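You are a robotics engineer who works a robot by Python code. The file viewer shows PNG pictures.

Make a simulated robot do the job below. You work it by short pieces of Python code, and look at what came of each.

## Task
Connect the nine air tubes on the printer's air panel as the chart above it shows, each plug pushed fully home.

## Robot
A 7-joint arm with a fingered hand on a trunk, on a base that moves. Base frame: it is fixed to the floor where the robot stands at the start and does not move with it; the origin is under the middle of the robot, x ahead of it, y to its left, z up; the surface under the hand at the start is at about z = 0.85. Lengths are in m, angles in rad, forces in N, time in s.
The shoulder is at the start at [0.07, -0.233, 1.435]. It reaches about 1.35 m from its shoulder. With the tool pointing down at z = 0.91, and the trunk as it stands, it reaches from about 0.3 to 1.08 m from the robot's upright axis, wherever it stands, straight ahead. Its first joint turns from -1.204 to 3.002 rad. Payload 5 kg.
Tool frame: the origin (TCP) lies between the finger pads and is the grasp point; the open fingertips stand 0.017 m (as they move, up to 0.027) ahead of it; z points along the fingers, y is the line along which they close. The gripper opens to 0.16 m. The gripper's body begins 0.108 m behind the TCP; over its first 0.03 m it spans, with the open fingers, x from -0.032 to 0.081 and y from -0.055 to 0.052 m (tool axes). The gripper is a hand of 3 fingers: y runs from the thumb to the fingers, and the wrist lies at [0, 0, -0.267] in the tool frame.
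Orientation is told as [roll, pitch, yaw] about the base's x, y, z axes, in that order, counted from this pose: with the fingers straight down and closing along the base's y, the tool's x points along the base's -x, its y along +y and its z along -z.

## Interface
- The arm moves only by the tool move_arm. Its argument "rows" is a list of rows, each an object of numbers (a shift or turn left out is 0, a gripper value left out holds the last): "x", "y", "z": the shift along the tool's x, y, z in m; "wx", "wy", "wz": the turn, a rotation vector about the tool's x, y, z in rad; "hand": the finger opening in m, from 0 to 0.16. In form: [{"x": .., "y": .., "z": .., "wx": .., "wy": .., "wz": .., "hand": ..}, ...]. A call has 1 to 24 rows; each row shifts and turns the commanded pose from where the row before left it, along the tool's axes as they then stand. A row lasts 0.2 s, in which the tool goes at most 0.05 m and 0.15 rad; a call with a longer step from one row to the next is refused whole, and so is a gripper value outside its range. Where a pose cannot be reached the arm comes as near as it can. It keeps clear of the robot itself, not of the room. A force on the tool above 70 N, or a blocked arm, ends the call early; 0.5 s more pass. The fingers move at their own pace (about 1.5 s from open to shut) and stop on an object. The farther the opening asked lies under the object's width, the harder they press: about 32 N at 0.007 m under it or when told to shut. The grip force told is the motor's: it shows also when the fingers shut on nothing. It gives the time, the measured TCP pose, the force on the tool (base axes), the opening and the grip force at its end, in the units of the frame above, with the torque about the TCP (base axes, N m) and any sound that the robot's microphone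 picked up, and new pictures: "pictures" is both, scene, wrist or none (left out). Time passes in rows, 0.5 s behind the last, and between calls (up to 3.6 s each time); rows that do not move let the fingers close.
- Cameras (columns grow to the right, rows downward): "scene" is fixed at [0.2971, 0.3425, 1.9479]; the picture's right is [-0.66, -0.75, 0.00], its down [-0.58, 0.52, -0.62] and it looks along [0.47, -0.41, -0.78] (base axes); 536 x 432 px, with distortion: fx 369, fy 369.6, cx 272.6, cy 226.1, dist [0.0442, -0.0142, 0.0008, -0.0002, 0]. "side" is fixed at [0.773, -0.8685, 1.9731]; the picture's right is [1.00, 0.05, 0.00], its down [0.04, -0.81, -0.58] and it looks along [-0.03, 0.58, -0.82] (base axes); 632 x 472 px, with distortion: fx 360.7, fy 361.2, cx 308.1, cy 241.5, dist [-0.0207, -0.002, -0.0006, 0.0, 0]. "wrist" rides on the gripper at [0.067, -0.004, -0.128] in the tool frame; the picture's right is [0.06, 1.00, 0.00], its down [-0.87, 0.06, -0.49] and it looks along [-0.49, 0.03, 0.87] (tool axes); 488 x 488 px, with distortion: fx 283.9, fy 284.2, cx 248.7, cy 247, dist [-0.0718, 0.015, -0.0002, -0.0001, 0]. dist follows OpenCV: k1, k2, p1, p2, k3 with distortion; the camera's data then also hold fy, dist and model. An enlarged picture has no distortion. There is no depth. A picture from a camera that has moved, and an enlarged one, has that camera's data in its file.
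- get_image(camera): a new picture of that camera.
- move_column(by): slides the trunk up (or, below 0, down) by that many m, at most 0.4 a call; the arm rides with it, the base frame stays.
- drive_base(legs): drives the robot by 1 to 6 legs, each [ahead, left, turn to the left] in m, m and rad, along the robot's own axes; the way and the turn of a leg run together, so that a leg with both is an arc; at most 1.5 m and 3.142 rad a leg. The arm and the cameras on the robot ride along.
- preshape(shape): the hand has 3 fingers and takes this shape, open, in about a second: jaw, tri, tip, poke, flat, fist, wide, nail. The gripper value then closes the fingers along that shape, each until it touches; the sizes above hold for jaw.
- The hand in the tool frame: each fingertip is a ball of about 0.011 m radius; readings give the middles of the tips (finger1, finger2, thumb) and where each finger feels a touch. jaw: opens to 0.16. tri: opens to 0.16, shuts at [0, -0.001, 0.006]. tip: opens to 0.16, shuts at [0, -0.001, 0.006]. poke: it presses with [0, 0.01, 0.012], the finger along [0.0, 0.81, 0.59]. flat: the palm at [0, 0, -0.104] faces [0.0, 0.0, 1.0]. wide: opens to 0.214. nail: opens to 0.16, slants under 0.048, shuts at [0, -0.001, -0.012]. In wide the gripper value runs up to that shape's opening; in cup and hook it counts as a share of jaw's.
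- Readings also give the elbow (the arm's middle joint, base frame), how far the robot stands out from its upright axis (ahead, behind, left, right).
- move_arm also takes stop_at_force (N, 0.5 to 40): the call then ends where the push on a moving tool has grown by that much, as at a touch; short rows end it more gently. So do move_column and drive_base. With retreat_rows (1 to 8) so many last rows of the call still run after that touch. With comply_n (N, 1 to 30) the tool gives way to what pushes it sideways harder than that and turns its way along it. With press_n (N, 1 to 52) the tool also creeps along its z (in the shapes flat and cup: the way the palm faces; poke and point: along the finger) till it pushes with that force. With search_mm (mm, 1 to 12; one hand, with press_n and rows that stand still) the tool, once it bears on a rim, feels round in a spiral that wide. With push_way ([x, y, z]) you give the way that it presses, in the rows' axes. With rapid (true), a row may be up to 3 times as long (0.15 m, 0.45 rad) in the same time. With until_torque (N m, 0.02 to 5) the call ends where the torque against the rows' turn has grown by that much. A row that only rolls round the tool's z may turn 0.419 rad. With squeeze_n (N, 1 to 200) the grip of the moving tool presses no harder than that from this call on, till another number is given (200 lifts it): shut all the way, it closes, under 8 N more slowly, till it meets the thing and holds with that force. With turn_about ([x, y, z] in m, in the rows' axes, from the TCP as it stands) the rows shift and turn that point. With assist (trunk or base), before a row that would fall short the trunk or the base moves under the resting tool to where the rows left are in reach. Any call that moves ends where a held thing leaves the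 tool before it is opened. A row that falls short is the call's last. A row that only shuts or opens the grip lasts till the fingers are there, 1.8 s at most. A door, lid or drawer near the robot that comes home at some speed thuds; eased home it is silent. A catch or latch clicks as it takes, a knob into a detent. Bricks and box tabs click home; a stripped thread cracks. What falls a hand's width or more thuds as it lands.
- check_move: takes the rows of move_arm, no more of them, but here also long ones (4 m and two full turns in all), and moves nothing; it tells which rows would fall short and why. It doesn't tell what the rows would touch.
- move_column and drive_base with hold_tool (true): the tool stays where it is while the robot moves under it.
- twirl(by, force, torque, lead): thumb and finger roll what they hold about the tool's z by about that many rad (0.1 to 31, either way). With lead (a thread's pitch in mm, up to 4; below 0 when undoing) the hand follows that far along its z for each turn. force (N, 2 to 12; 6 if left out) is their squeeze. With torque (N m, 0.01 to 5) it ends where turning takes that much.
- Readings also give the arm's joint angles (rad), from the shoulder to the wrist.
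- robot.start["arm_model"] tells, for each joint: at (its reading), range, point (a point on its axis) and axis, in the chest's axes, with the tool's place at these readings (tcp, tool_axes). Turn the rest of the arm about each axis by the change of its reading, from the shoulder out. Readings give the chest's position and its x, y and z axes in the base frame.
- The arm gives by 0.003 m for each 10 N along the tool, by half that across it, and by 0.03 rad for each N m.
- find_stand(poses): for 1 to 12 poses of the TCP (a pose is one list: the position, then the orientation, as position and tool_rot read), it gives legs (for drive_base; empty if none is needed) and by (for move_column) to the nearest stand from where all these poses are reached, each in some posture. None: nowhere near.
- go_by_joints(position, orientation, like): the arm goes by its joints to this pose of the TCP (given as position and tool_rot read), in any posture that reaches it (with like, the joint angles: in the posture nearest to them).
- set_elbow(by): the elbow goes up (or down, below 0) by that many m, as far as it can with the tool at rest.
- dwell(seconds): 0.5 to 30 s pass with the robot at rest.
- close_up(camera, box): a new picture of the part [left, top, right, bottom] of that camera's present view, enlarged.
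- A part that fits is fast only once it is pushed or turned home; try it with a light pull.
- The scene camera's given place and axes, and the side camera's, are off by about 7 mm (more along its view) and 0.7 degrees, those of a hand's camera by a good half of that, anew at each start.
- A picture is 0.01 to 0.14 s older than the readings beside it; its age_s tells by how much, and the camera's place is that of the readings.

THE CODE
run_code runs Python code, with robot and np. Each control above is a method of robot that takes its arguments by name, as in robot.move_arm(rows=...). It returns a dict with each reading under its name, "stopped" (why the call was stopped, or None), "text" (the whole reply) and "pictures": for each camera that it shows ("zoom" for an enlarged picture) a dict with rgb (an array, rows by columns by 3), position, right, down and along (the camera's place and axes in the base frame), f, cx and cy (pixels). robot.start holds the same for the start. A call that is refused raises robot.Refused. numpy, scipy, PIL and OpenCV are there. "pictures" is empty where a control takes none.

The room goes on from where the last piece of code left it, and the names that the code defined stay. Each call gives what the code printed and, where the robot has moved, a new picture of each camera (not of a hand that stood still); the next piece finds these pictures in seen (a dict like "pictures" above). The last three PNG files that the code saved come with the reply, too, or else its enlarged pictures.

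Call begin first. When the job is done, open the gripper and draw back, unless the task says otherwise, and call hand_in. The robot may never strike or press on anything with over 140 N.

Request:
begin()

```text
The code runs in /workdir/runs/start0.
clock: 0.0
position: [0.4967, -0.6289, 1.3776]
tool_rot: [0.001, 0.003, 0.001]
force: [0.3, 0.1, 0.0]
wrist_torque: [0.0, -0.03, 0.0]
finger_gap: 0.1602
grip_force: 0.1
shape: jaw
fingertips: [[0.0142, 0.0899, 0.0069], [-0.0155, 0.0902, 0.0067], [-0.0001, -0.0924, 0.0049]]
joint angles: [0.14, 2.194, -0.016, 2.019, -1.403, 0.609, 0.45]
elbow: [0.0622, -0.6906, 1.7635]
trunk travel left (down, up): [-0.825, 0.115]
robot x, y, heading: [-0.0044, -0.0013, 0.002]
stands out: [0.553, 0.28, 0.28, 0.798]
chest position: [0.0022, -0.0093, 1.4343]
chest axes: [[1.0, 0.0, -0.0019], [0.0, 1.0, 0.0058], [0.0019, -0.0058, 1.0]]
at 0 s; pictures: scene, wrist, side
```

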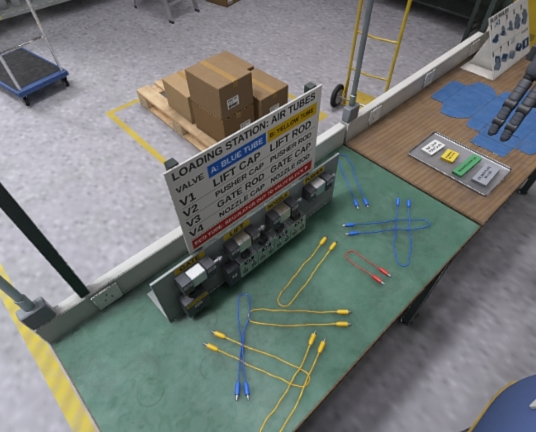

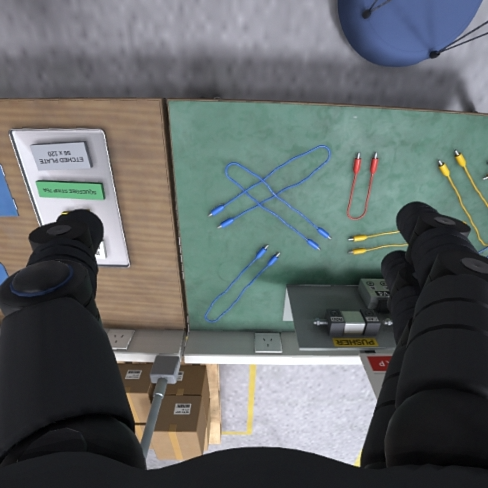

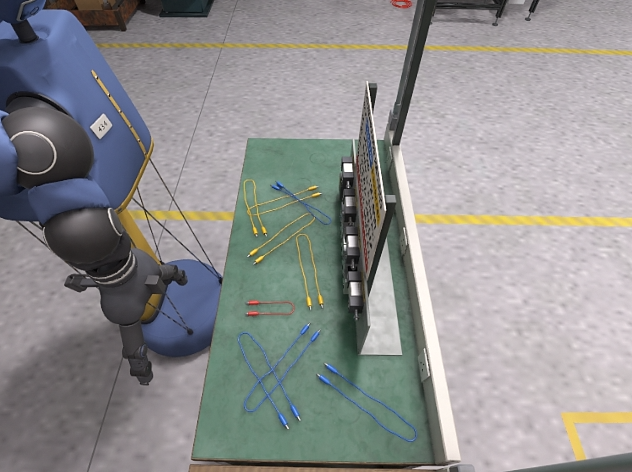

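```python
import numpy as np, cv2
from PIL import Image
print(robot.start.keys())
print(robot.start['arm_model'])
def save(p,name):
    Image.fromarray(np.asarray(p['rgb']).astype(np.uint8)).save(name)
r=robot.close_up(camera='scene',box=[155,80,345,260]); save(r['pictures']['zoom'],'a.png'); print({k:v for k,v in r['pictures']['zoom'].items() if k!='rgb'}, r['pictures']['zoom']['rgb'].shape)
r=robot.close_up(camera='scene',box=[160,220,270,330]); save(r['pictures']['zoom'],'b.png')
r=robot.close_up(camera='scene',box=[240,160,350,270]); save(r['pictures']['zoom'],'c.png')
print(r['text'])
```

```text
dict_keys(['stopped', 'text', 'clock', 'position', 'tool_rot', 'force', 'wrist_torque', 'finger_gap', 'grip_force', 'shape', 'fingertips', 'joint angles', 'elbow', 'trunk travel left (down, up)', 'robot x, y, heading', 'stands out', 'chest position', 'chest axes', 'pictures', 'arm_model'])
{'at': [0.13893, 2.19423, -0.01623, 2.01952, -1.40272, 0.60825, 0.45117], 'range': [[-1.15192, 2.96706], [-0.40143, 2.56563], [-2.56563, 2.56563], [0.03491, 2.51327], [-1.46608, 1.46608], [-2.00713, 2.00713], [-3.00197, 3.00197]], 'point': [[0.0673, -0.137, 0.0015], [0.0673, -0.2249, 0.002], [0.0535, -0.3612, 0.1002], [0.0586, -0.6793, 0.334], [0.4662, -0.5615, 0.2973], [0.4899, -0.6107, 0.2206], [0.4901, -0.6113, 0.1656]], 'axis': [[0.0, -1.0, 0.0058], [-0.9901, -0.0008, -0.1403], [-0.0819, -0.8085, 0.5827], [-0.0978, 0.5884, 0.8026], [0.3565, -0.7323, 0.5803], [0.8997, 0.4365, -0.002], [0.0029, -0.0106, -0.9999]], 'slides': [False, False, False, False, False, False, False], 'tcp': [0.4907, -0.6135, -0.0461], 'tool_axes': [[-1.0, -0.0006, -0.0029], [-0.0006, 0.9999, -0.0106], [0.0029, -0.0106, -0.9999]]}
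{'position': array([0.2971, 0.3425, 1.9479]), 'right': array([-0.6637, -0.748 ,  0.    ]), 'down': array([-0.5844,  0.5185, -0.6242]), 'along': array([ 0.4669, -0.4143, -0.7812]), 'f': 895.2, 'cx': 322.2, 'cy': 351.7, 'age_s': 0.105} (434, 536, 3)
3.95 times; it has an f, cx and cy of its own
at 0 s; pictures: a.png, b.png, c.png
```

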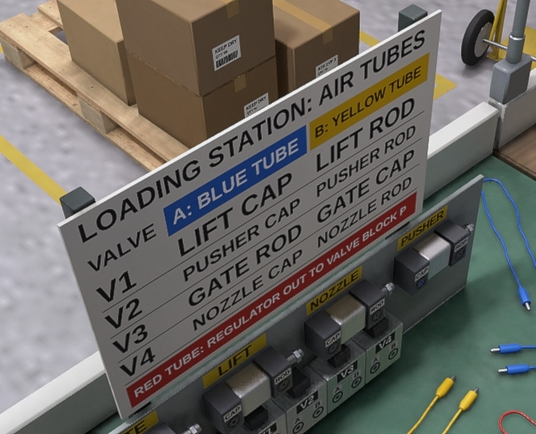

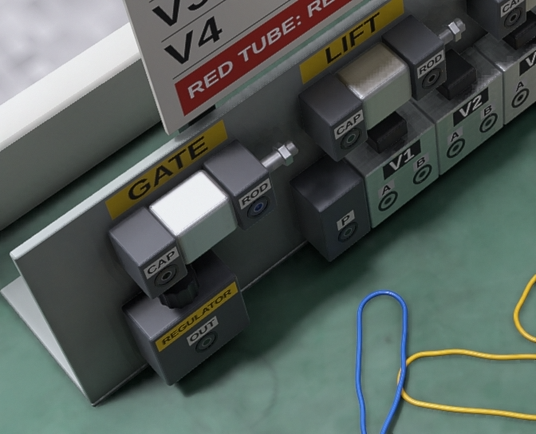

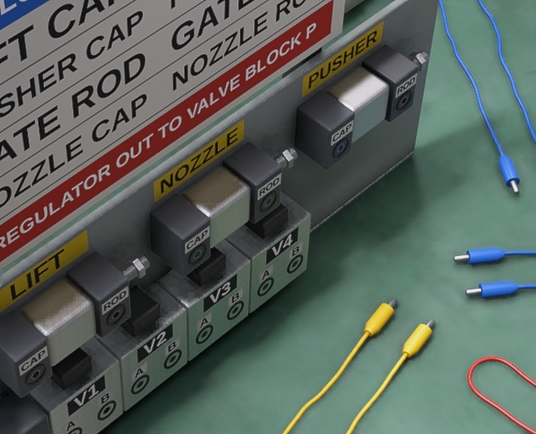

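```python
for k,p in robot.start['pictures'].items(): print(k,{a:b for a,b in p.items() if a!='rgb'})
r=robot.close_up(camera='side',box=[225,165,355,275]); save(r['pictures']['zoom'],'a.png');Z1=r['pictures']['zoom']
r=robot.close_up(camera='side',box=[225,280,425,450]); save(r['pictures']['zoom'],'b.png');Z2=r['pictures']['zoom']
r=robot.close_up(camera='scene',box=[190,280,370,432]); save(r['pictures']['zoom'],'c.png');Z3=r['pictures']['zoom']
for Z in (Z1,Z2,Z3): print({a:b for a,b in Z.items() if a!='rgb'},Z['rgb'].shape)
```

```text
scene {'position': array([0.2971, 0.3425, 1.9479]), 'right': array([-0.6637, -0.748 ,  0.    ]), 'down': array([-0.5844,  0.5185, -0.6242]), 'along': array([ 0.4669, -0.4143, -0.7812]), 'f': 369.0, 'cx': 272.6, 'cy': 226.1, 'fy': 369.6, 'dist': array([ 0.0442, -0.0142,  0.0008, -0.0002,  0.    ]), 'model': 'radial', 'age_s': 0.105}
wrist {'position': array([ 0.4276, -0.6337,  1.5057]), 'right': array([-0.0623,  0.998 ,  0.0016]), 'down': array([0.8695, 0.0534, 0.491 ]), 'along': array([ 0.49  ,  0.0319, -0.8711]), 'f': 283.9, 'cx': 248.7, 'cy': 247.0, 'fy': 284.2, 'dist': array([-0.0718,  0.015 , -0.0002, -0.0001,  0.    ]), 'model': 'radial', 'age_s': 0.043}
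side {'position': array([ 0.773 , -0.8685,  1.9731]), 'right': array([0.9989, 0.0461, 0.    ]), 'down': array([ 0.0376, -0.8143, -0.5792]), 'along': array([-0.0267,  0.5786, -0.8152]), 'f': 360.7, 'cx': 308.1, 'cy': 241.5, 'fy': 361.2, 'dist': array([-0.0207, -0.002 , -0.0006,  0.    ,  0.    ]), 'model': 'radial', 'age_s': 0.078}
{'position': array([ 0.773 , -0.8685,  1.9731]), 'right': array([0.9989, 0.0461, 0.    ]), 'down': array([ 0.0376, -0.8143, -0.5792]), 'along': array([-0.0267,  0.5786, -0.8152]), 'f': 1548.6, 'cx': 393.9, 'cy': 328.4, 'age_s': 0.078} (472, 632, 3)
{'position': array([ 0.773 , -0.8685,  1.9731]), 'right': array([0.9989, 0.0461, 0.    ]), 'down': array([ 0.0376, -0.8143, -0.5792]), 'along': array([-0.0267,  0.5786, -0.8152]), 'f': 990.4, 'cx': 269.0, 'cy': -105.6, 'age_s': 0.078} (472, 632, 3)
{'position': array([0.2971, 0.3425, 1.9479]), 'right': array([-0.6637, -0.748 ,  0.    ]), 'down': array([-0.5844,  0.5185, -0.6242]), 'along': array([ 0.4669, -0.4143, -0.7812]), 'f': 1073.0, 'cx': 246.4, 'cy': -155.9, 'age_s': 0.105} (434, 536, 3)
at 0 s; pictures: a.png, b.png, c.png
```

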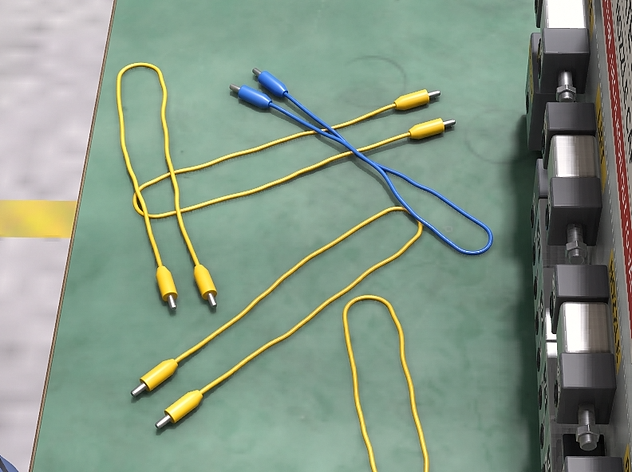

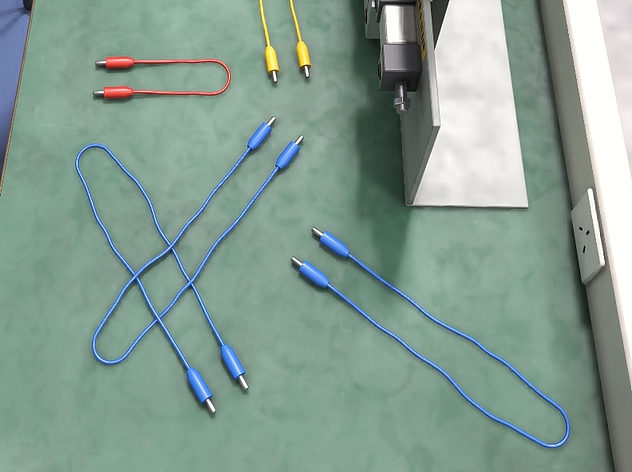

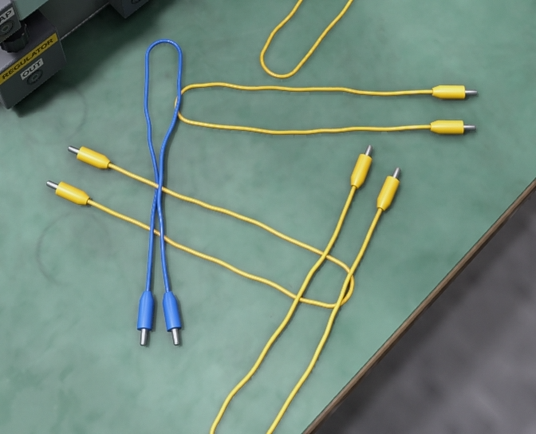

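```python
from scipy.spatial.transform import Rotation as Rot
np.set_printoptions(precision=4,suppress=True,linewidth=160)
def ray(p,u,v):
    f=p['f']; fy=p.get('fy',f)
    if 'dist' in p:
        K=np.array([[f,0,p['cx']],[0,fy,p['cy']],[0,0,1.]])
        x,y=cv2.undistortPoints(np.array([[[u,v]]],float),K,np.array(p['dist'],float))[0,0]
    else:
        x,y=(u-p['cx'])/f,(v-p['cy'])/fy
    d=x*np.array(p['right'])+y*np.array(p['down'])+np.array(p['along'])
    return np.array(p['position']),d/np.linalg.norm(d)
def onz(p,u,v,z):
    o,d=ray(p,u,v); return o+d*(z-o[2])/d[2]
def onx(p,u,v,x):
    o,d=ray(p,u,v); return o+d*(x-o[0])/d[0]
def proj(p,X):
    X=np.atleast_2d(np.array(X,float))-np.array(p['position'])
    c=np.stack([X@p['right'],X@p['down'],X@p['along']],1)
    f=p['f']; fy=p.get('fy',f)
    K=np.array([[f,0,p['cx']],[0,fy,p['cy']],[0,0,1.]])
    uv,_=cv2.projectPoints(c,np.zeros(3),np.zeros(3),K,np.array(p.get('dist',np.zeros(5)),float))
    return uv[:,0,:].squeeze()
def tri(obs):
    A=np.zeros((3,3));b=np.zeros(3);rs=[]
    for p,u,v in obs:
        o,d=ray(p,u,v);M=np.eye(3)-np.outer(d,d);A+=M;b+=M@o;rs.append((o,M))
    X=np.linalg.solve(A,b)
    return X,np.array([np.linalg.norm(M@(X-o)) for o,M in rs])
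S=robot.start['pictures']
for a,b in [((437,94),(70,149)),((453,123),(48,183)),((173,307),(370,147)),((213,307),(398,170)),((133,394),(476,93)),((158,426),(476,127)),((231,88),(144,345)),((254,71),(177,345))]:
    pass
pairs=[((437,94),(48,183)),((453,123),(70,149)),((173,307),(398,170)),((213,307),(370,147)),((133,394),(476,127)),((158,426),(476,93)),((231,88),(177,345)),((254,71),(144,345))]
for a,b in pairs: print(tri([(Z1,*a),(Z3,*b)]), onz(Z1,*a,0.856),onz(Z3,*b,0.856))
for uv in [(95,63),(95,94),(274,80),(308,78),(275,118),(302,137),(213,411),(246,389),(292,259),(314,229),(407,206),(527,207)]: print(uv,onz(Z2,*uv,0.856))
print(onz(S['scene'],172,322,0.85), onz(S['scene'],332,195,0.85))
```

```text
(array([0.7603, 0.2179, 0.8447]), array([0.0064, 0.0064])) [0.766  0.2111 0.856 ] [0.7492 0.2172 0.856 ]
(array([0.7764, 0.1789, 0.8446]), array([0.0073, 0.0073])) [0.7827 0.1729 0.856 ] [0.7641 0.1785 0.856 ]
(array([ 0.5277, -0.063 ,  0.8527]), array([0.0105, 0.0105])) [ 0.5381 -0.0613  0.856 ] [ 0.5171 -0.0652  0.856 ]
(array([ 0.5644, -0.0601,  0.8512]), array([0.0094, 0.0094])) [ 0.5738 -0.0596  0.856 ] [ 0.5542 -0.0613  0.856 ]
(array([ 0.505 , -0.1589,  0.8558]), array([0.0114, 0.0114])) [ 0.5157 -0.155   0.856 ] [ 0.4943 -0.1628  0.856 ]
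(array([ 0.531 , -0.1896,  0.8551]), array([0.0111, 0.0111])) [ 0.5415 -0.1861  0.856 ] [ 0.5203 -0.1929  0.856 ]
(array([0.5502, 0.218 , 0.8428]), array([0.0093, 0.0093])) [0.561  0.2099 0.856 ] [0.5384 0.2164 0.856 ]
(array([0.5712, 0.2417, 0.8435]), array([0.0093, 0.0093])) [0.5816 0.2344 0.856 ] [0.5592 0.2398 0.856 ]
(95, 63) [ 0.5336 -0.3405  0.856 ]
(95, 94) [ 0.5397 -0.3814  0.856 ]
(274, 80) [ 0.7553 -0.353   0.856 ]
(308, 78) [ 0.7967 -0.3485  0.856 ]
(275, 118) [ 0.7586 -0.402   0.856 ]
(302, 137) [ 0.7914 -0.4242  0.856 ]
(213, 411) [ 0.7094 -0.7173  0.856 ]
(246, 389) [ 0.7415 -0.6957  0.856 ]
(292, 259) [ 0.7842 -0.5645  0.856 ]
(314, 229) [ 0.8077 -0.5308  0.856 ]
(407, 206) [ 0.9122 -0.5002  0.856 ]
(527, 207) [ 1.0477 -0.4951  0.856 ]
[0.8752 0.2515 0.85  ] [ 0.9138 -0.5285  0.85  ]
at 0 s; pictures: none, as the robot has not moved
```

```python
R0=np.diag([-1.,1,-1])
def rpy2R(r): return Rot.from_euler('xyz',r).as_matrix()@R0
def R2rpy(R): return Rot.from_matrix(R@R0).as_euler('xyz')
ST={'r':robot.start}
def upd(r):
    ST['r']=r; return r
def pose():
    r=ST['r']; return np.array(r['position'],float), rpy2R(r['tool_rot'])
def mkrows(p0,Ra,p1,Rb,step=0.045,astep=0.14,hand=None,n=None):
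    rv=Rot.from_matrix(Ra.T@Rb).as_rotvec()
    if n is None: n=max(1,int(np.ceil(max(np.linalg.norm(p1-p0)/step,np.linalg.norm(rv)/astep))))
    rows=[];R=Ra.copy()
    for i in range(n):
        d=R.T@((p1-p0)/n); w=rv/n
        row=dict(x=float(d[0]),y=float(d[1]),z=float(d[2]),wx=float(w[0]),wy=float(w[1]),wz=float(w[2]))
        if hand is not None: row['hand']=float(hand)
        rows.append(row); R=R@Rot.from_rotvec(w).as_matrix()
    return rows
def brief(r):
    print('t',r['clock'],'p',r['position'],'rot',r['tool_rot'],'F',r['force'],'gap',r['finger_gap'],'gf',r['grip_force'],'stop',r['stopped'])
def goto(p=None,R=None,hand=None,step=0.045,astep=0.14,pictures=None,quiet=False,**kw):
    p0,Ra=pose()
    p=p0 if p is None else np.array(p,float); R=Ra if R is None else R
    rows=mkrows(p0,Ra,p,R,step,astep,hand)
    while rows:
        ch,rows=rows[:24],rows[24:]
        a=dict(kw)
        if pictures and not rows: a['pictures']=pictures
        r=upd(robot.move_arm(rows=ch,**a))
        if r['stopped']: break
    if not quiet or r['stopped']: brief(r)
    return r
def chk(p,R):
    p0,Ra=pose(); return robot.check_move(rows=mkrows(p0,Ra,np.array(p,float),R,n=12))['text']
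Rv=rpy2R([0,-0.6,0])
print(chk([0.6,-0.35,1.2],Rv))
print(robot.find_stand(poses=[[0.8,0.15,0.92,0,-0.6,0],[0.8,-0.42,1.0,0,-0.6,0],[0.55,0.2,0.87,0,-0.6,0]])['text'])
print(robot.find_stand(poses=[[0.8,0.15,0.92,0,0.9,3.14],[0.8,-0.42,1.0,0,0.9,3.14]])['text'])
```

```text
would fall short: row 11, 12 (row 11: joint 2, 4 at its end (1 is at the shoulder); short by 0.009 m and 0.017 rad; the last pose is in reach with the trunk moved by 0.1 m; with assist the robot looks for a place from which the rows are in reach)
fingertips at the last pose, as now bent (base frame): [[0.59, -0.26, 1.188], [0.615, -0.26, 1.205], [0.601, -0.442, 1.199]]
legs: []
by: 0.0
legs: []
by: 0.0
at 0 s; pictures: scene, wrist, side
```

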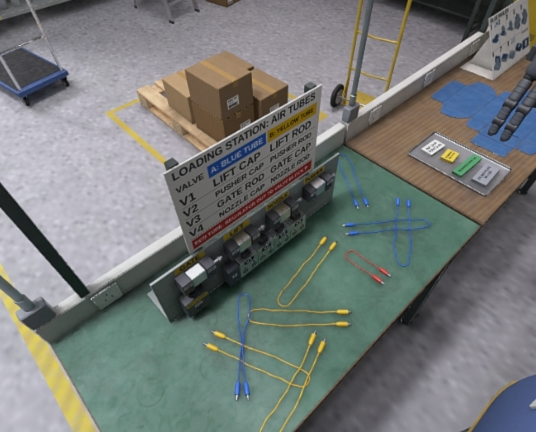

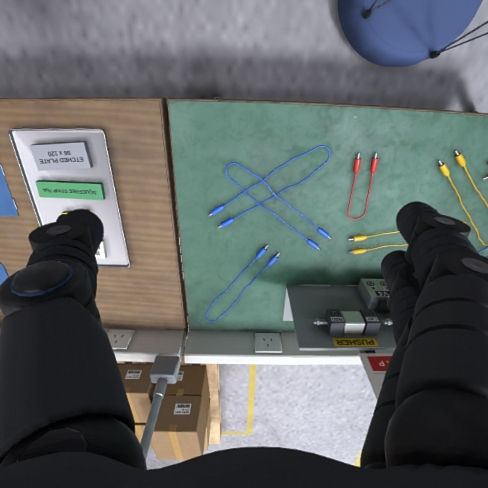

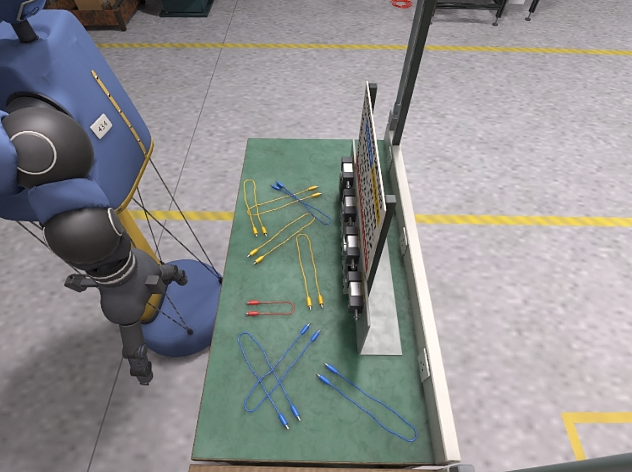

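```python
Rv=rpy2R([0,-0.6,0])
t=chk([0.68,-0.38,1.08],Rv); print(t)
if 'would fall short' not in t:
    r=goto([0.68,-0.38,1.08],Rv); print(r['text'])
```

```text
every row is in reach
fingertips at the last pose, as now bent (base frame): [[0.67, -0.29, 1.069], [0.695, -0.29, 1.086], [0.682, -0.472, 1.079]]
t 3.2 p [0.6812, -0.3795, 1.0814] rot [-0.004, -0.6, 0.005] F [-0.9, -0.5, -0.4] gap 0.1603 gf 0.0 stop None
clock: 3.2
position: [0.6812, -0.3795, 1.0814]
tool_rot: [-0.004, -0.6, 0.005]
force: [-0.9, -0.5, -0.4]
wrist_torque: [-0.01, -0.01, 0.03]
finger_gap: 0.1603
grip_force: 0.0
shape: jaw
fingertips: [[0.0151, 0.0899, 0.0062], [-0.0147, 0.0897, 0.0059], [-0.0001, -0.0924, 0.0049]]
joint angles: [-0.749, 2.224, 0.323, 2.334, -0.585, -0.534, 1.028]
elbow: [0.3336, -0.6711, 1.6673]
joints allow a turn about the tool's z of: [1.92, -4.014]
trunk travel left (down, up): [-0.825, 0.115]
robot x, y, heading: [-0.0044, -0.0013, 0.002]
stands out: [0.713, 0.28, 0.28, 0.781]
chest position: [0.0045, -0.0066, 1.434]
chest axes: [[1.0, 0.0003, -0.0036], [-0.0003, 1.0, 0.005], [0.0036, -0.005, 1.0]]
at 3 s; pictures: scene, wrist, side
```

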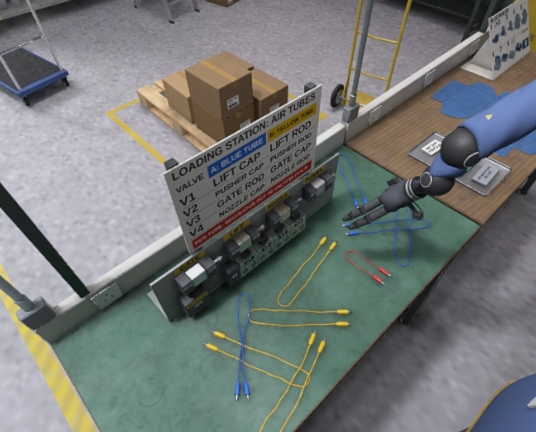

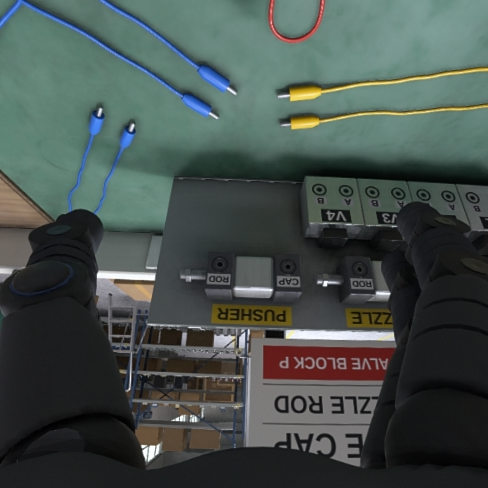

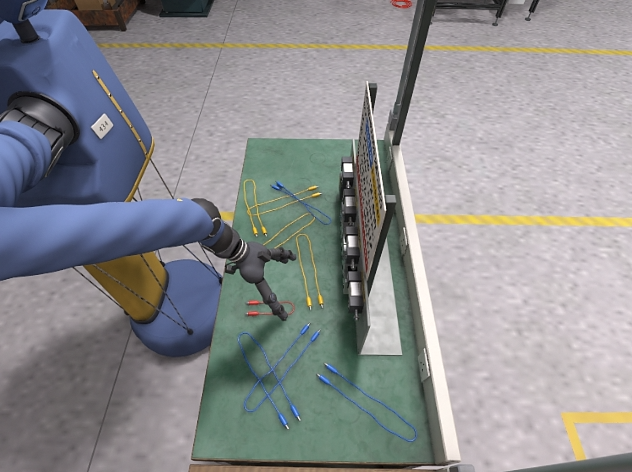

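```python
import pickle
LOG=[]
def snap(tag='',box=None):
    r=robot.get_image(camera='wrist') if box is None else robot.close_up(camera='wrist',box=box)
    p=dict(r['pictures']['wrist' if box is None else 'zoom']); p['tcp'],p['R']=pose(); p['tag']=tag; p['tips']=ST['r'].get('fingertips')
    LOG.append(p); return p
def still(n=2,**kw):
    return upd(robot.move_arm(rows=[{'x':0}]*n,**kw))
def mosaic(ims,name,cols=3,rot=False):
    ims=[np.asarray(i['rgb'] if isinstance(i,dict) else i) for i in ims]
    if rot: ims=[i[::-1,::-1] for i in ims]
    h=max(i.shape[0] for i in ims);w=max(i.shape[1] for i in ims)
    rows=(len(ims)+cols-1)//cols
    M=np.zeros((rows*h,cols*w,3),np.uint8)
    for k,i in enumerate(ims): M[k//cols*h:k//cols*h+i.shape[0],k%cols*w:k%cols*w+i.shape[1]]=i
    Image.fromarray(M).save(name)
print(robot.get_image(camera='wrist').keys())
Rv=rpy2R([0,-0.7,0])
V=[]
for y in [-0.38,-0.28,-0.18,-0.08,0.02,0.12]:
    t=chk([0.74,y,1.01],Rv)
    if 'would fall short' in t: print(y,t); break
    goto([0.74,y,1.01],Rv); still(); V.append(snap('sweep')); print(ST['r']['joint angles'],ST['r']['elbow'])
mosaic(V,'a.png')
```

```text
dict_keys(['stopped', 'text', 'taken', 'pictures'])
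t 4.9 p [0.7399, -0.3807, 1.0113] rot [0.002, -0.7, -0.003] F [-0.1, -0.8, -0.1] gap 0.1603 gf 0.2 stop None
[-0.983, 2.232, 0.375, 2.199, -0.368, -0.67, 0.871] [0.3862, -0.6703, 1.6043]
t 6.9 p [0.7395, -0.2809, 1.0084] rot [0.0, -0.7, -0.003] F [-0.3, -0.5, 0.0] gap 0.1603 gf 0.1 stop None
[-1.068, 2.456, 0.482, 2.236, -0.497, -0.766, 1.175] [0.4758, -0.5746, 1.6185]
-0.18 would fall short: row 10, 11, 12 (row 10: joint 1, 2 at its end (1 is at the shoulder); short by 0.007 m and 0.0 rad; another posture of the arm reaches the last pose; with assist the robot looks for a place from which the rows are in reach)
fingertips at the last pose, as now bent (base frame): [[0.731, -0.089, 0.998], [0.754, -0.089, 1.017], [0.741, -0.271, 1.008]]
at 7 s; pictures: scene, wrist, side, a.png
```

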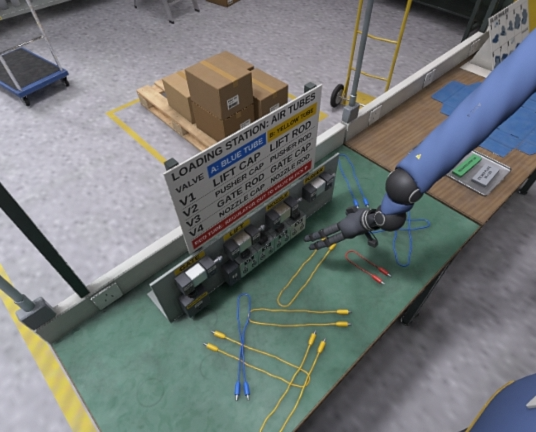

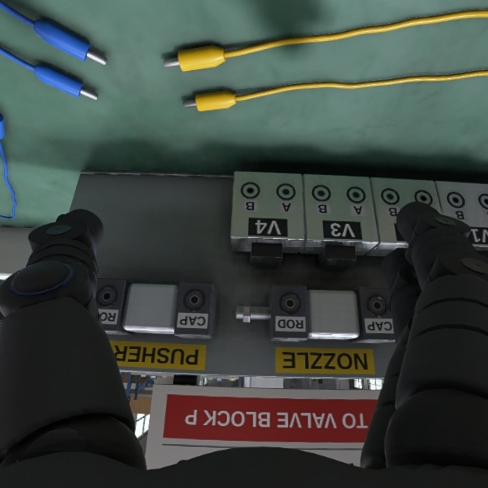

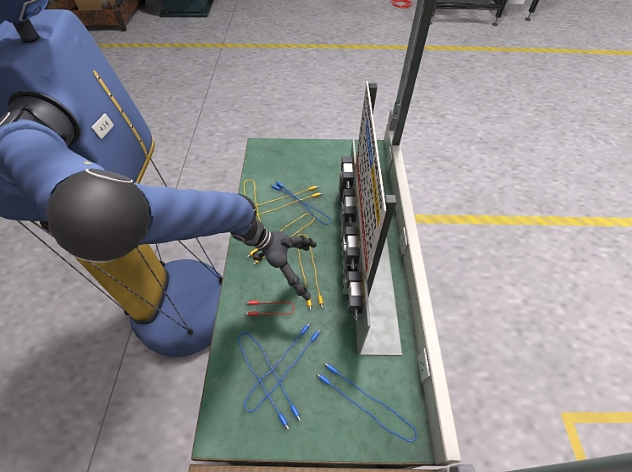

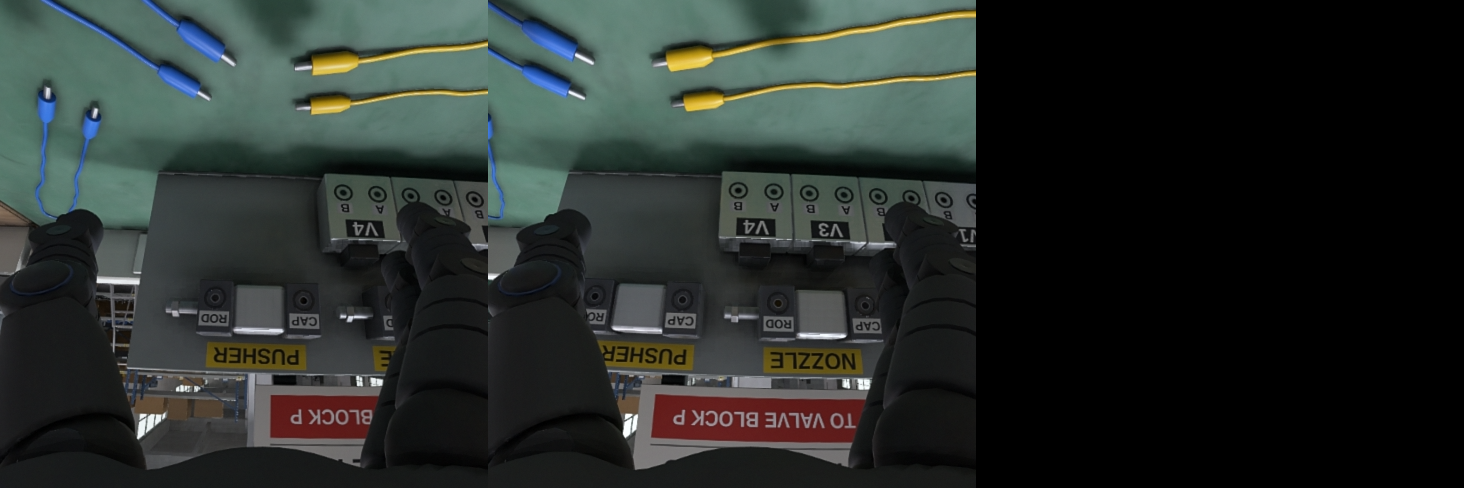

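```python
for n,a,b in [('V4B',(343,192),(250,190)),('V4A',(377,193),(286,191)),('PUSHCAP',(304,300),(195,299)),('PUSHROD',(215,297),(107,296)),('ytip',(296,66),(165,63)),('yfront',(312,65),(179,60)),('yrear',(357,60),(223,53)),('ytip2',(297,107),(184,104))]:
    print(n,tri([(V[0],*a),(V[1],*b)]))
AM=robot.start['arm_model']
q0=np.array(AM['at']);PT=np.array(AM['point']);AX=np.array(AM['axis']);AX/=np.linalg.norm(AX,axis=1)[:,None];RG=np.array(AM['range'])
T0=np.array(AM['tcp']);RT0=np.array(AM['tool_axes']).T
def fk(q,chest=None,Rc=np.eye(3),full=False):
    R=np.eye(3);t=np.zeros(3);pts=[];axs=[]
    for i in range(7):
        pts.append(R@PT[i]+t);axs.append(R@AX[i])
        Ri=Rot.from_rotvec(AX[i]*(q[i]-q0[i])).as_matrix()
        t=t+R@(PT[i]-Ri@PT[i]);R=R@Ri
    c=np.zeros(3) if chest is None else np.array(chest)
    p=Rc@(R@T0+t)+c;Rt=Rc@R@RT0
    if full: return p,Rt,np.array(pts)@Rc.T+c,np.array(axs)@Rc.T
    return p,Rt
r=ST['r'];p,R,pts,_=fk(r['joint angles'],r['chest position'],np.array(r['chest axes']).T,True);print(p,R2rpy(R),r['position'],r['tool_rot']);print(pts,r['elbow'])
from scipy.optimize import least_squares
def ik(p,R,qi,chest,w=0.003):
    mid=RG.mean(1);half=(RG[:,1]-RG[:,0])/2
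    def f(q):
        a,B=fk(q,chest); return np.r_[(a-p)*3,Rot.from_matrix(B@R.T).as_rotvec(),w*((q-mid)/half)**3]
    s=least_squares(f,np.clip(qi,RG[:,0]+.01,RG[:,1]-.01),bounds=(RG[:,0],RG[:,1]))
    return s.x,np.linalg.norm(s.fun[:6])
rng=np.random.default_rng(0)
for y in [-0.4,-0.1,0.17]:
  for ch in ([0,0,1.434],[0,0,1.25]):
    sols=[]
    for k in range(8):
        q,e=ik(np.array([0.8,y,0.92]),rpy2R([0,-0.7,0]),rng.uniform(RG[:,0],RG[:,1]),ch)
        if e<2e-3 and not any(np.abs(q-s).max()<0.3 for s in sols): sols.append(q)
    for q in sols: print(y,ch[2],q.round(2),fk(q,ch,full=True)[2][3].round(2))
```

```text
V4B (array([ 0.8672, -0.2766,  0.8988]), array([0.001, 0.001]))
V4A (array([ 0.8675, -0.2377,  0.897 ]), array([0.0011, 0.0011]))
PUSHCAP (array([ 0.8683, -0.3228,  1.0174]), array([0.0008, 0.0008]))
PUSHROD (array([ 0.8712, -0.4057,  1.0183]), array([0.0013, 0.0013]))
ytip (array([ 0.7565, -0.3494,  0.8582]), array([0.0008, 0.0008]))
yfront (array([ 0.753 , -0.3378,  0.8596]), array([0.0004, 0.0004]))
yrear (array([ 0.7473, -0.3045,  0.8571]), array([0.0003, 0.0003]))
ytip2 (array([ 0.7955, -0.3408,  0.8585]), array([0.0007, 0.0007]))
[ 0.7353 -0.2739  1.0114] [-0.0059 -0.7003  0.0057] [0.7399, -0.2804, 1.0087] [0.002, -0.7, -0.001]
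[[ 0.0726 -0.1431  1.4348]
 [ 0.0727 -0.231   1.435 ]
 [ 0.1872 -0.3376  1.4978]
 [ 0.4798 -0.5727  1.6201]
 [ 0.5658 -0.2981  1.3062]
 [ 0.5634 -0.2733  1.2153]
 [ 0.5989 -0.2734  1.1733]] [0.4758, -0.5746, 1.6185]
-0.4 1.434 [ 0.34 -0.23  0.73  1.93 -0.92 -1.47 -1.41] [ 0.28 -0.12  0.92]
-0.4 1.434 [-1.15  2.4   0.27  1.96 -0.08 -0.59  0.84] [ 0.47 -0.6   1.58]
-0.4 1.434 [ 0.75  1.13 -1.06  1.94 -0.71 -0.73  0.29] [ 0.27 -0.72  1.25]
-0.4 1.25 [ 0.39  0.03  0.26  2.1   0.43 -1.83 -2.23] [ 0.31 -0.25  0.75]
-0.4 1.25 [ 1.44  1.21 -1.52  2.08 -1.   -0.57  0.69] [ 0.3  -0.74  1.23]
-0.4 1.25 [-0.85  2.2   0.44  2.1  -0.51 -0.45  0.88] [ 0.35 -0.67  1.46]
-0.4 1.25 [ 2.13 -0.24  2.42  2.09  0.81 -0.52  1.45] [ 0.55 -0.11  1.52]
-0.1 1.434 [ 0.26  0.26 -0.38  1.97 -0.56 -1.45 -0.56] [ 0.24 -0.36  0.92]
-0.1 1.434 [ 1.28  0.65 -1.68  1.94 -1.04 -0.97  1.07] [ 0.52 -0.53  1.3 ]
-0.1 1.25 [ 1.85  0.56 -2.03  2.1  -1.12 -0.64  1.48] [ 0.55 -0.49  1.37]
-0.1 1.25 [ 0.45  0.23 -0.5   2.13  0.36 -1.82 -1.38] [ 0.34 -0.34  0.77]
0.17 1.434 [ 0.61  0.15 -1.04  1.74  0.01 -1.57 -0.53] [ 0.4  -0.28  0.99]
0.17 1.434 [ 1.51  0.05 -1.98  1.66 -1.19 -0.79  1.62] [ 0.63 -0.22  1.39]
0.17 1.25 [ 1.92 -0.   -2.07  1.82 -1.17 -0.46  1.82] [ 0.6  -0.19  1.43]
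at 7 s; pictures: none, as the robot has not moved
```

```python
Rv=rpy2R([0,-0.4,0])
print(chk([0.62,-0.55,1.15],Rv))
goto([0.70,-0.40,1.08],Rv)
r=goto([0.58,-0.62,1.2],rpy2R([0,-0.2,0])); print(r['joint angles'],r['elbow'])
q,e=ik(np.array([0.6,-0.55,1.2]),rpy2R([0,-0.2,0]),np.array([1.28,0.65,-1.68,1.94,-1.04,-0.97,1.07]),r['chest position'])
print(q,e,fk(q,r['chest position'],full=True)[2][3])
```

```text
every row is in reach
fingertips at the last pose, as now bent (base frame): [[0.606, -0.459, 1.14], [0.633, -0.459, 1.152], [0.619, -0.641, 1.147]]
t 8.7 p [0.696, -0.3993, 1.0813] rot [0.006, -0.402, 0.001] F [1.4, -0.4, -0.5] gap 0.1603 gf 0.0 stop None
t 10.5 p [0.5793, -0.6188, 1.2036] rot [-0.006, -0.207, 0.002] F [0.4, 0.7, 0.2] gap 0.1603 gf 0.0 stop None
[-0.019, 2.049, -0.115, 2.103, -1.033, 0.215, 0.62] [0.1147, -0.7343, 1.686]
[ 2.4549  1.3888 -2.2971  2.1145 -1.4661  0.0777  0.6877] 3.1703872698377286e-05 [ 0.1705 -0.7804  1.523 ]
at 10 s; pictures: scene, wrist, side
```

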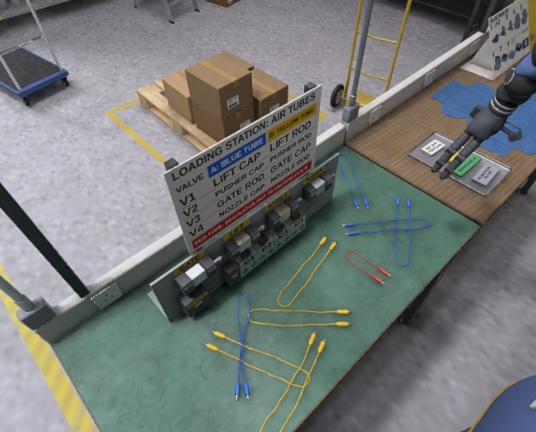

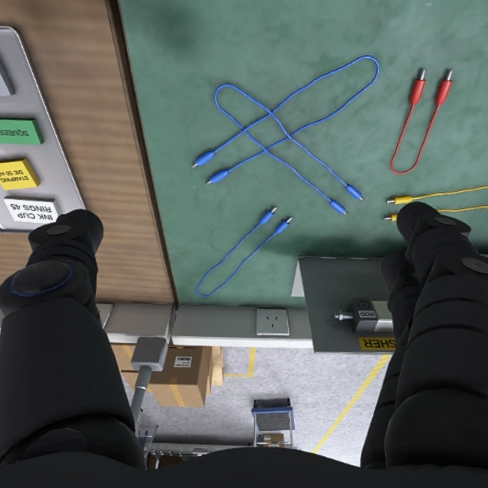

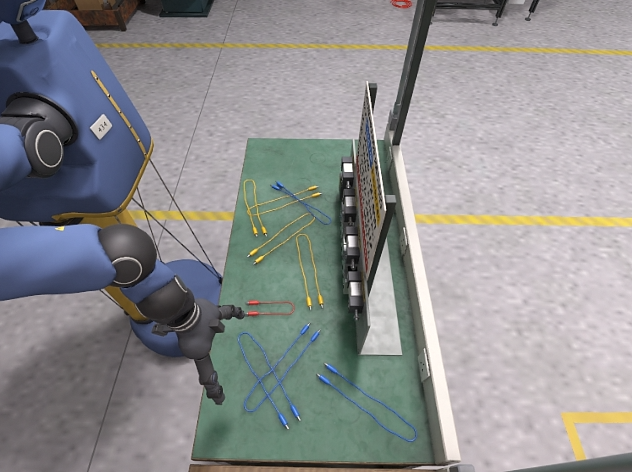

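```python
ims=[];ims2=[]
for sh in ['jaw','tri','tip','nail']:
    r=upd(robot.preshape(shape=sh))
    for g in [0.03,0.015]:
        r=upd(robot.move_arm(rows=[{'hand':g}]+[{'x':0}]*3))
        print(sh,g,r['finger_gap'],r['fingertips'])
    ims.append(snap(sh))
    c=proj(seen['scene'],pose()[0]+[0,0,0.04])
    ims2.append(robot.close_up(camera='scene',box=[int(c[0]-45),int(c[1]-40),int(c[0]+45),int(c[1]+40)])['pictures']['zoom'])
mosaic(ims,'a.png',cols=2);mosaic(ims2,'b.png',cols=2)
```

```text
jaw 0.03 0.0293 [[0.0155, 0.0259, 0.0056], [-0.0149, 0.025, 0.0066], [-0.0002, -0.0271, 0.0044]]
jaw 0.015 0.0145 [[0.0145, 0.0178, 0.0071], [-0.0148, 0.0183, 0.0074], [-0.0002, -0.0196, 0.0043]]
tri 0.03 0.0298 [[0.0155, 0.0249, 0.0076], [-0.0155, 0.0249, 0.0068], [-0.0001, -0.0266, 0.0051]]
tri 0.015 0.0158 [[0.0151, 0.0181, 0.0062], [-0.0147, 0.0187, 0.0057], [0.0, -0.02, 0.0047]]
tip 0.03 0.0305 [[0.0152, 0.0248, 0.0058], [-0.0153, 0.0251, 0.0058], [-0.0002, -0.0274, 0.0043]]
tip 0.015 0.014 [[0.015, 0.0179, 0.0064], [-0.0151, 0.0179, 0.0057], [-0.0003, -0.0197, 0.0052]]
nail 0.03 0.03 [[0.0154, 0.0257, -0.0105], [-0.0153, 0.0255, -0.0102], [0.0, -0.027, -0.013]]
nail 0.015 0.0144 [[0.0147, 0.0177, -0.0118], [-0.0151, 0.0185, -0.012], [0.0006, -0.0189, -0.0128]]
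at 33 s; pictures: scene, wrist, side, a.png, b.png
```

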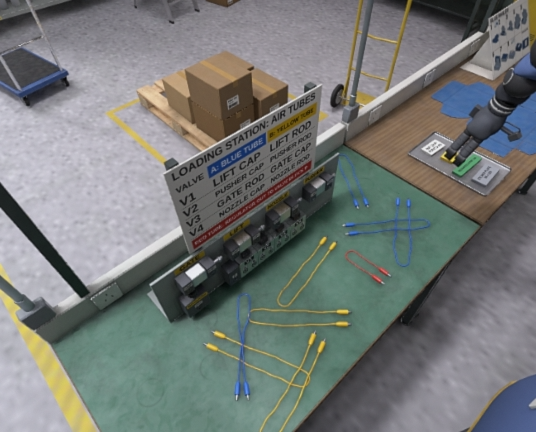

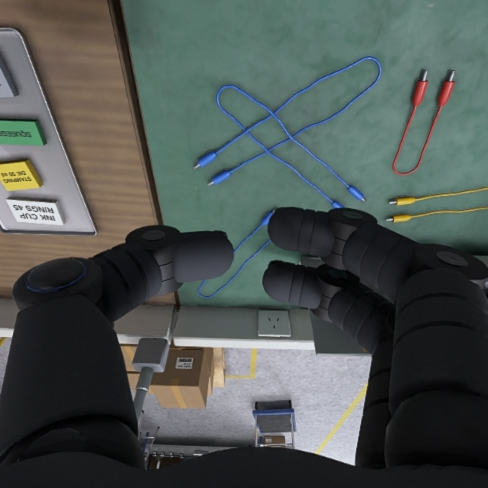

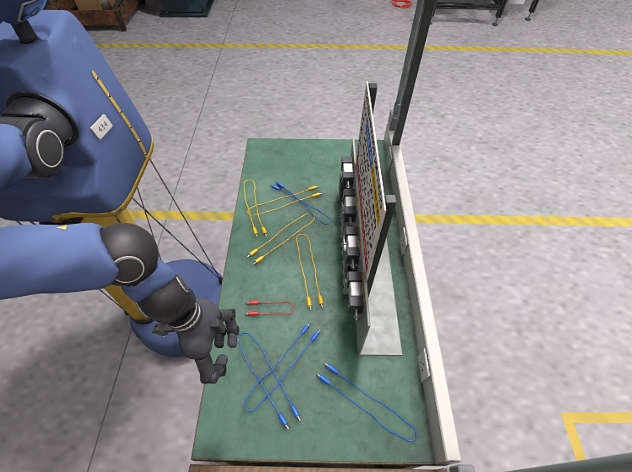

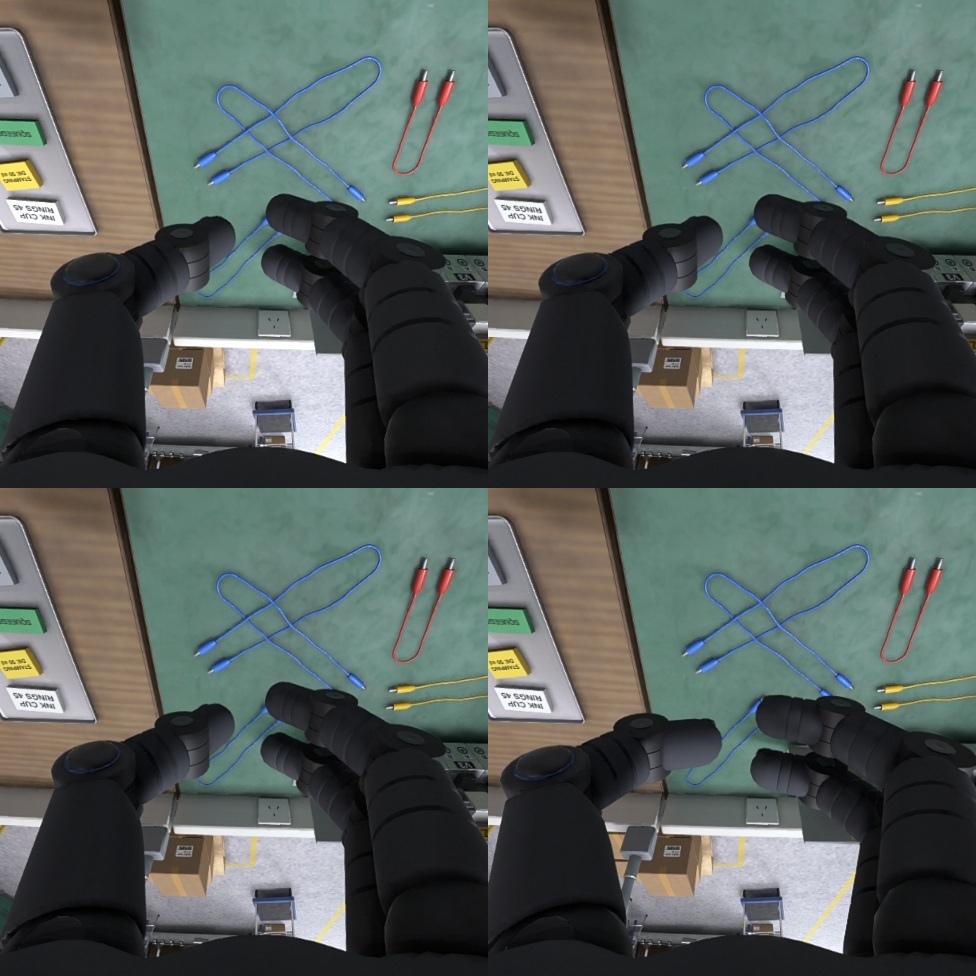

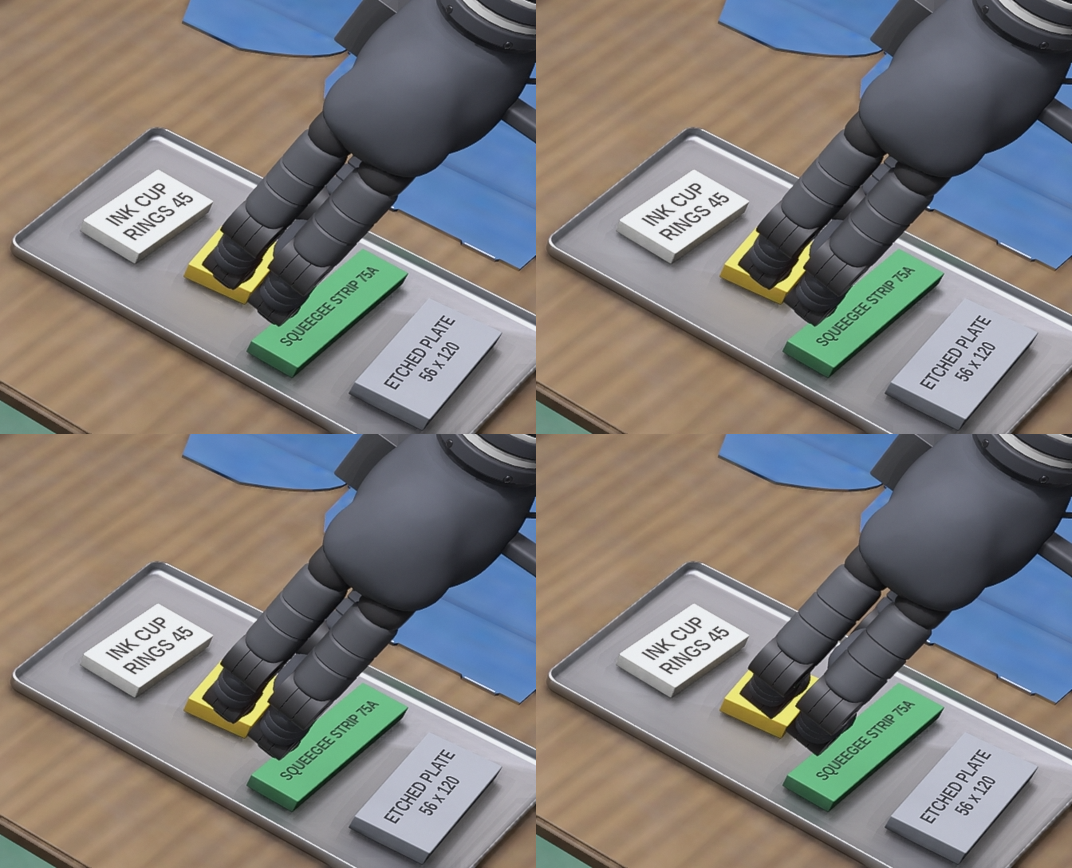

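```python
r=upd(robot.preshape(shape='jaw'))
tp=np.array([0.66,-0.5,1.15]);tR=[0,-0.5,0]
q,e=ik(tp,rpy2R(tR),np.array([1.28,0.85,-1.68,1.94,-1.04,-0.97,1.07]),r['chest position'])
print(q,e,fk(q,r['chest position'],full=True)[2][3])
r=upd(robot.set_elbow(by=-0.3)); print(r['text'])
```

```text
[ 1.6761  1.452  -1.601   2.2197 -1.2519 -0.2827  0.7245] 1.3829633696279986e-05 [ 0.1735 -0.7873  1.4487]
clock: 35.7
position: [0.5805, -0.6215, 1.2032]
tool_rot: [-0.011, -0.201, -0.001]
force: [-0.6, 0.7, -0.1]
wrist_torque: [-0.03, -0.01, 0.0]
finger_gap: 0.1596
grip_force: 0.1
shape: jaw
fingertips: [[0.015, 0.09, 0.007], [-0.0146, 0.0898, 0.0072], [0.0004, -0.0918, 0.005]]
joint angles: [-0.11, 1.731, 0.26, 2.075, -1.454, 0.091, 0.555]
elbow: [0.1173, -0.7876, 1.5335]
out of reach, approached as far as the arm can: row 1
trunk travel left (down, up): [-0.825, 0.115]
robot x, y, heading: [-0.0044, -0.0013, 0.002]
stands out: [0.609, 0.28, 0.28, 0.886]
chest position: [0.0029, -0.0088, 1.436]
chest axes: [[1.0, -0.0001, -0.0023], [0.0001, 1.0, 0.0061], [0.0023, -0.0061, 1.0]]
at 36 s; pictures: scene, wrist, side
```

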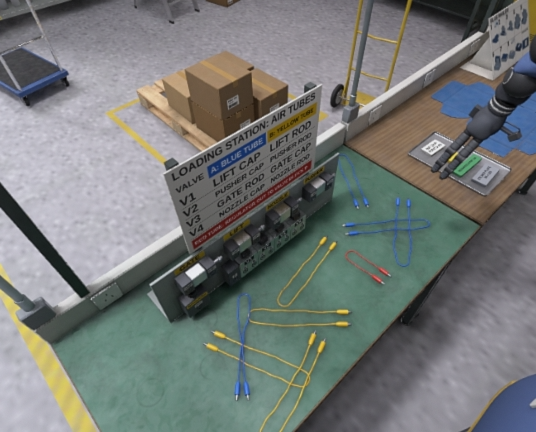

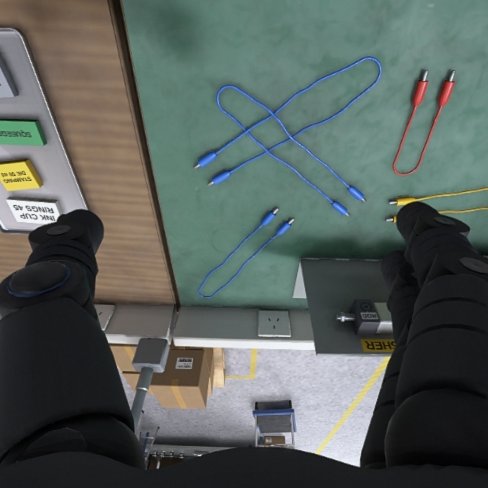

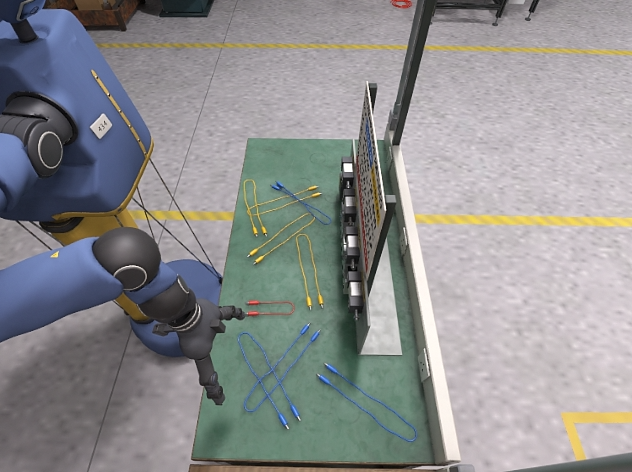

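```python
tp=np.array([0.60,-0.56,1.15]);tR=[0,-0.3,0]
q,e=ik(tp,rpy2R(tR),np.array([1.28,0.85,-1.68,1.94,-1.04,-0.97,1.07]),r['chest position'])
print(q,e,fk(q,r['chest position'],full=True)[2][3])
try:
    r=upd(robot.go_by_joints(position=tp.tolist(),orientation=tR,like=q.tolist())); print(r['text'])
except robot.Refused as e: print('refused',e)
```

```text
[ 1.7274  1.5127 -1.6007  2.1566 -1.4288 -0.0967  0.6385] 2.0896452825016373e-05 [ 0.1397 -0.7921  1.4512]
clock: 44.3
position: [0.6009, -0.5591, 1.1487]
tool_rot: [0.007, -0.298, -0.003]
force: [-0.4, -0.1, -0.5]
wrist_torque: [-0.01, 0.05, 0.05]
finger_gap: 0.1596
grip_force: 0.0
shape: jaw
fingertips: [[0.015, 0.09, 0.007], [-0.0146, 0.0898, 0.0072], [0.0004, -0.0918, 0.005]]
joint angles: [0.833, 1.48, -0.674, 2.166, -1.497, -0.141, 0.642]
elbow: [0.1436, -0.7898, 1.4306]
trunk travel left (down, up): [-0.825, 0.115]
robot x, y, heading: [-0.0044, -0.0013, 0.002]
stands out: [0.63, 0.28, 0.28, 0.888]
chest position: [0.0036, -0.0084, 1.4564]
chest axes: [[1.0, 0.0, -0.0023], [0.0, 1.0, 0.0061], [0.0023, -0.0061, 1.0]]
at 44 s; pictures: scene, wrist, side
```

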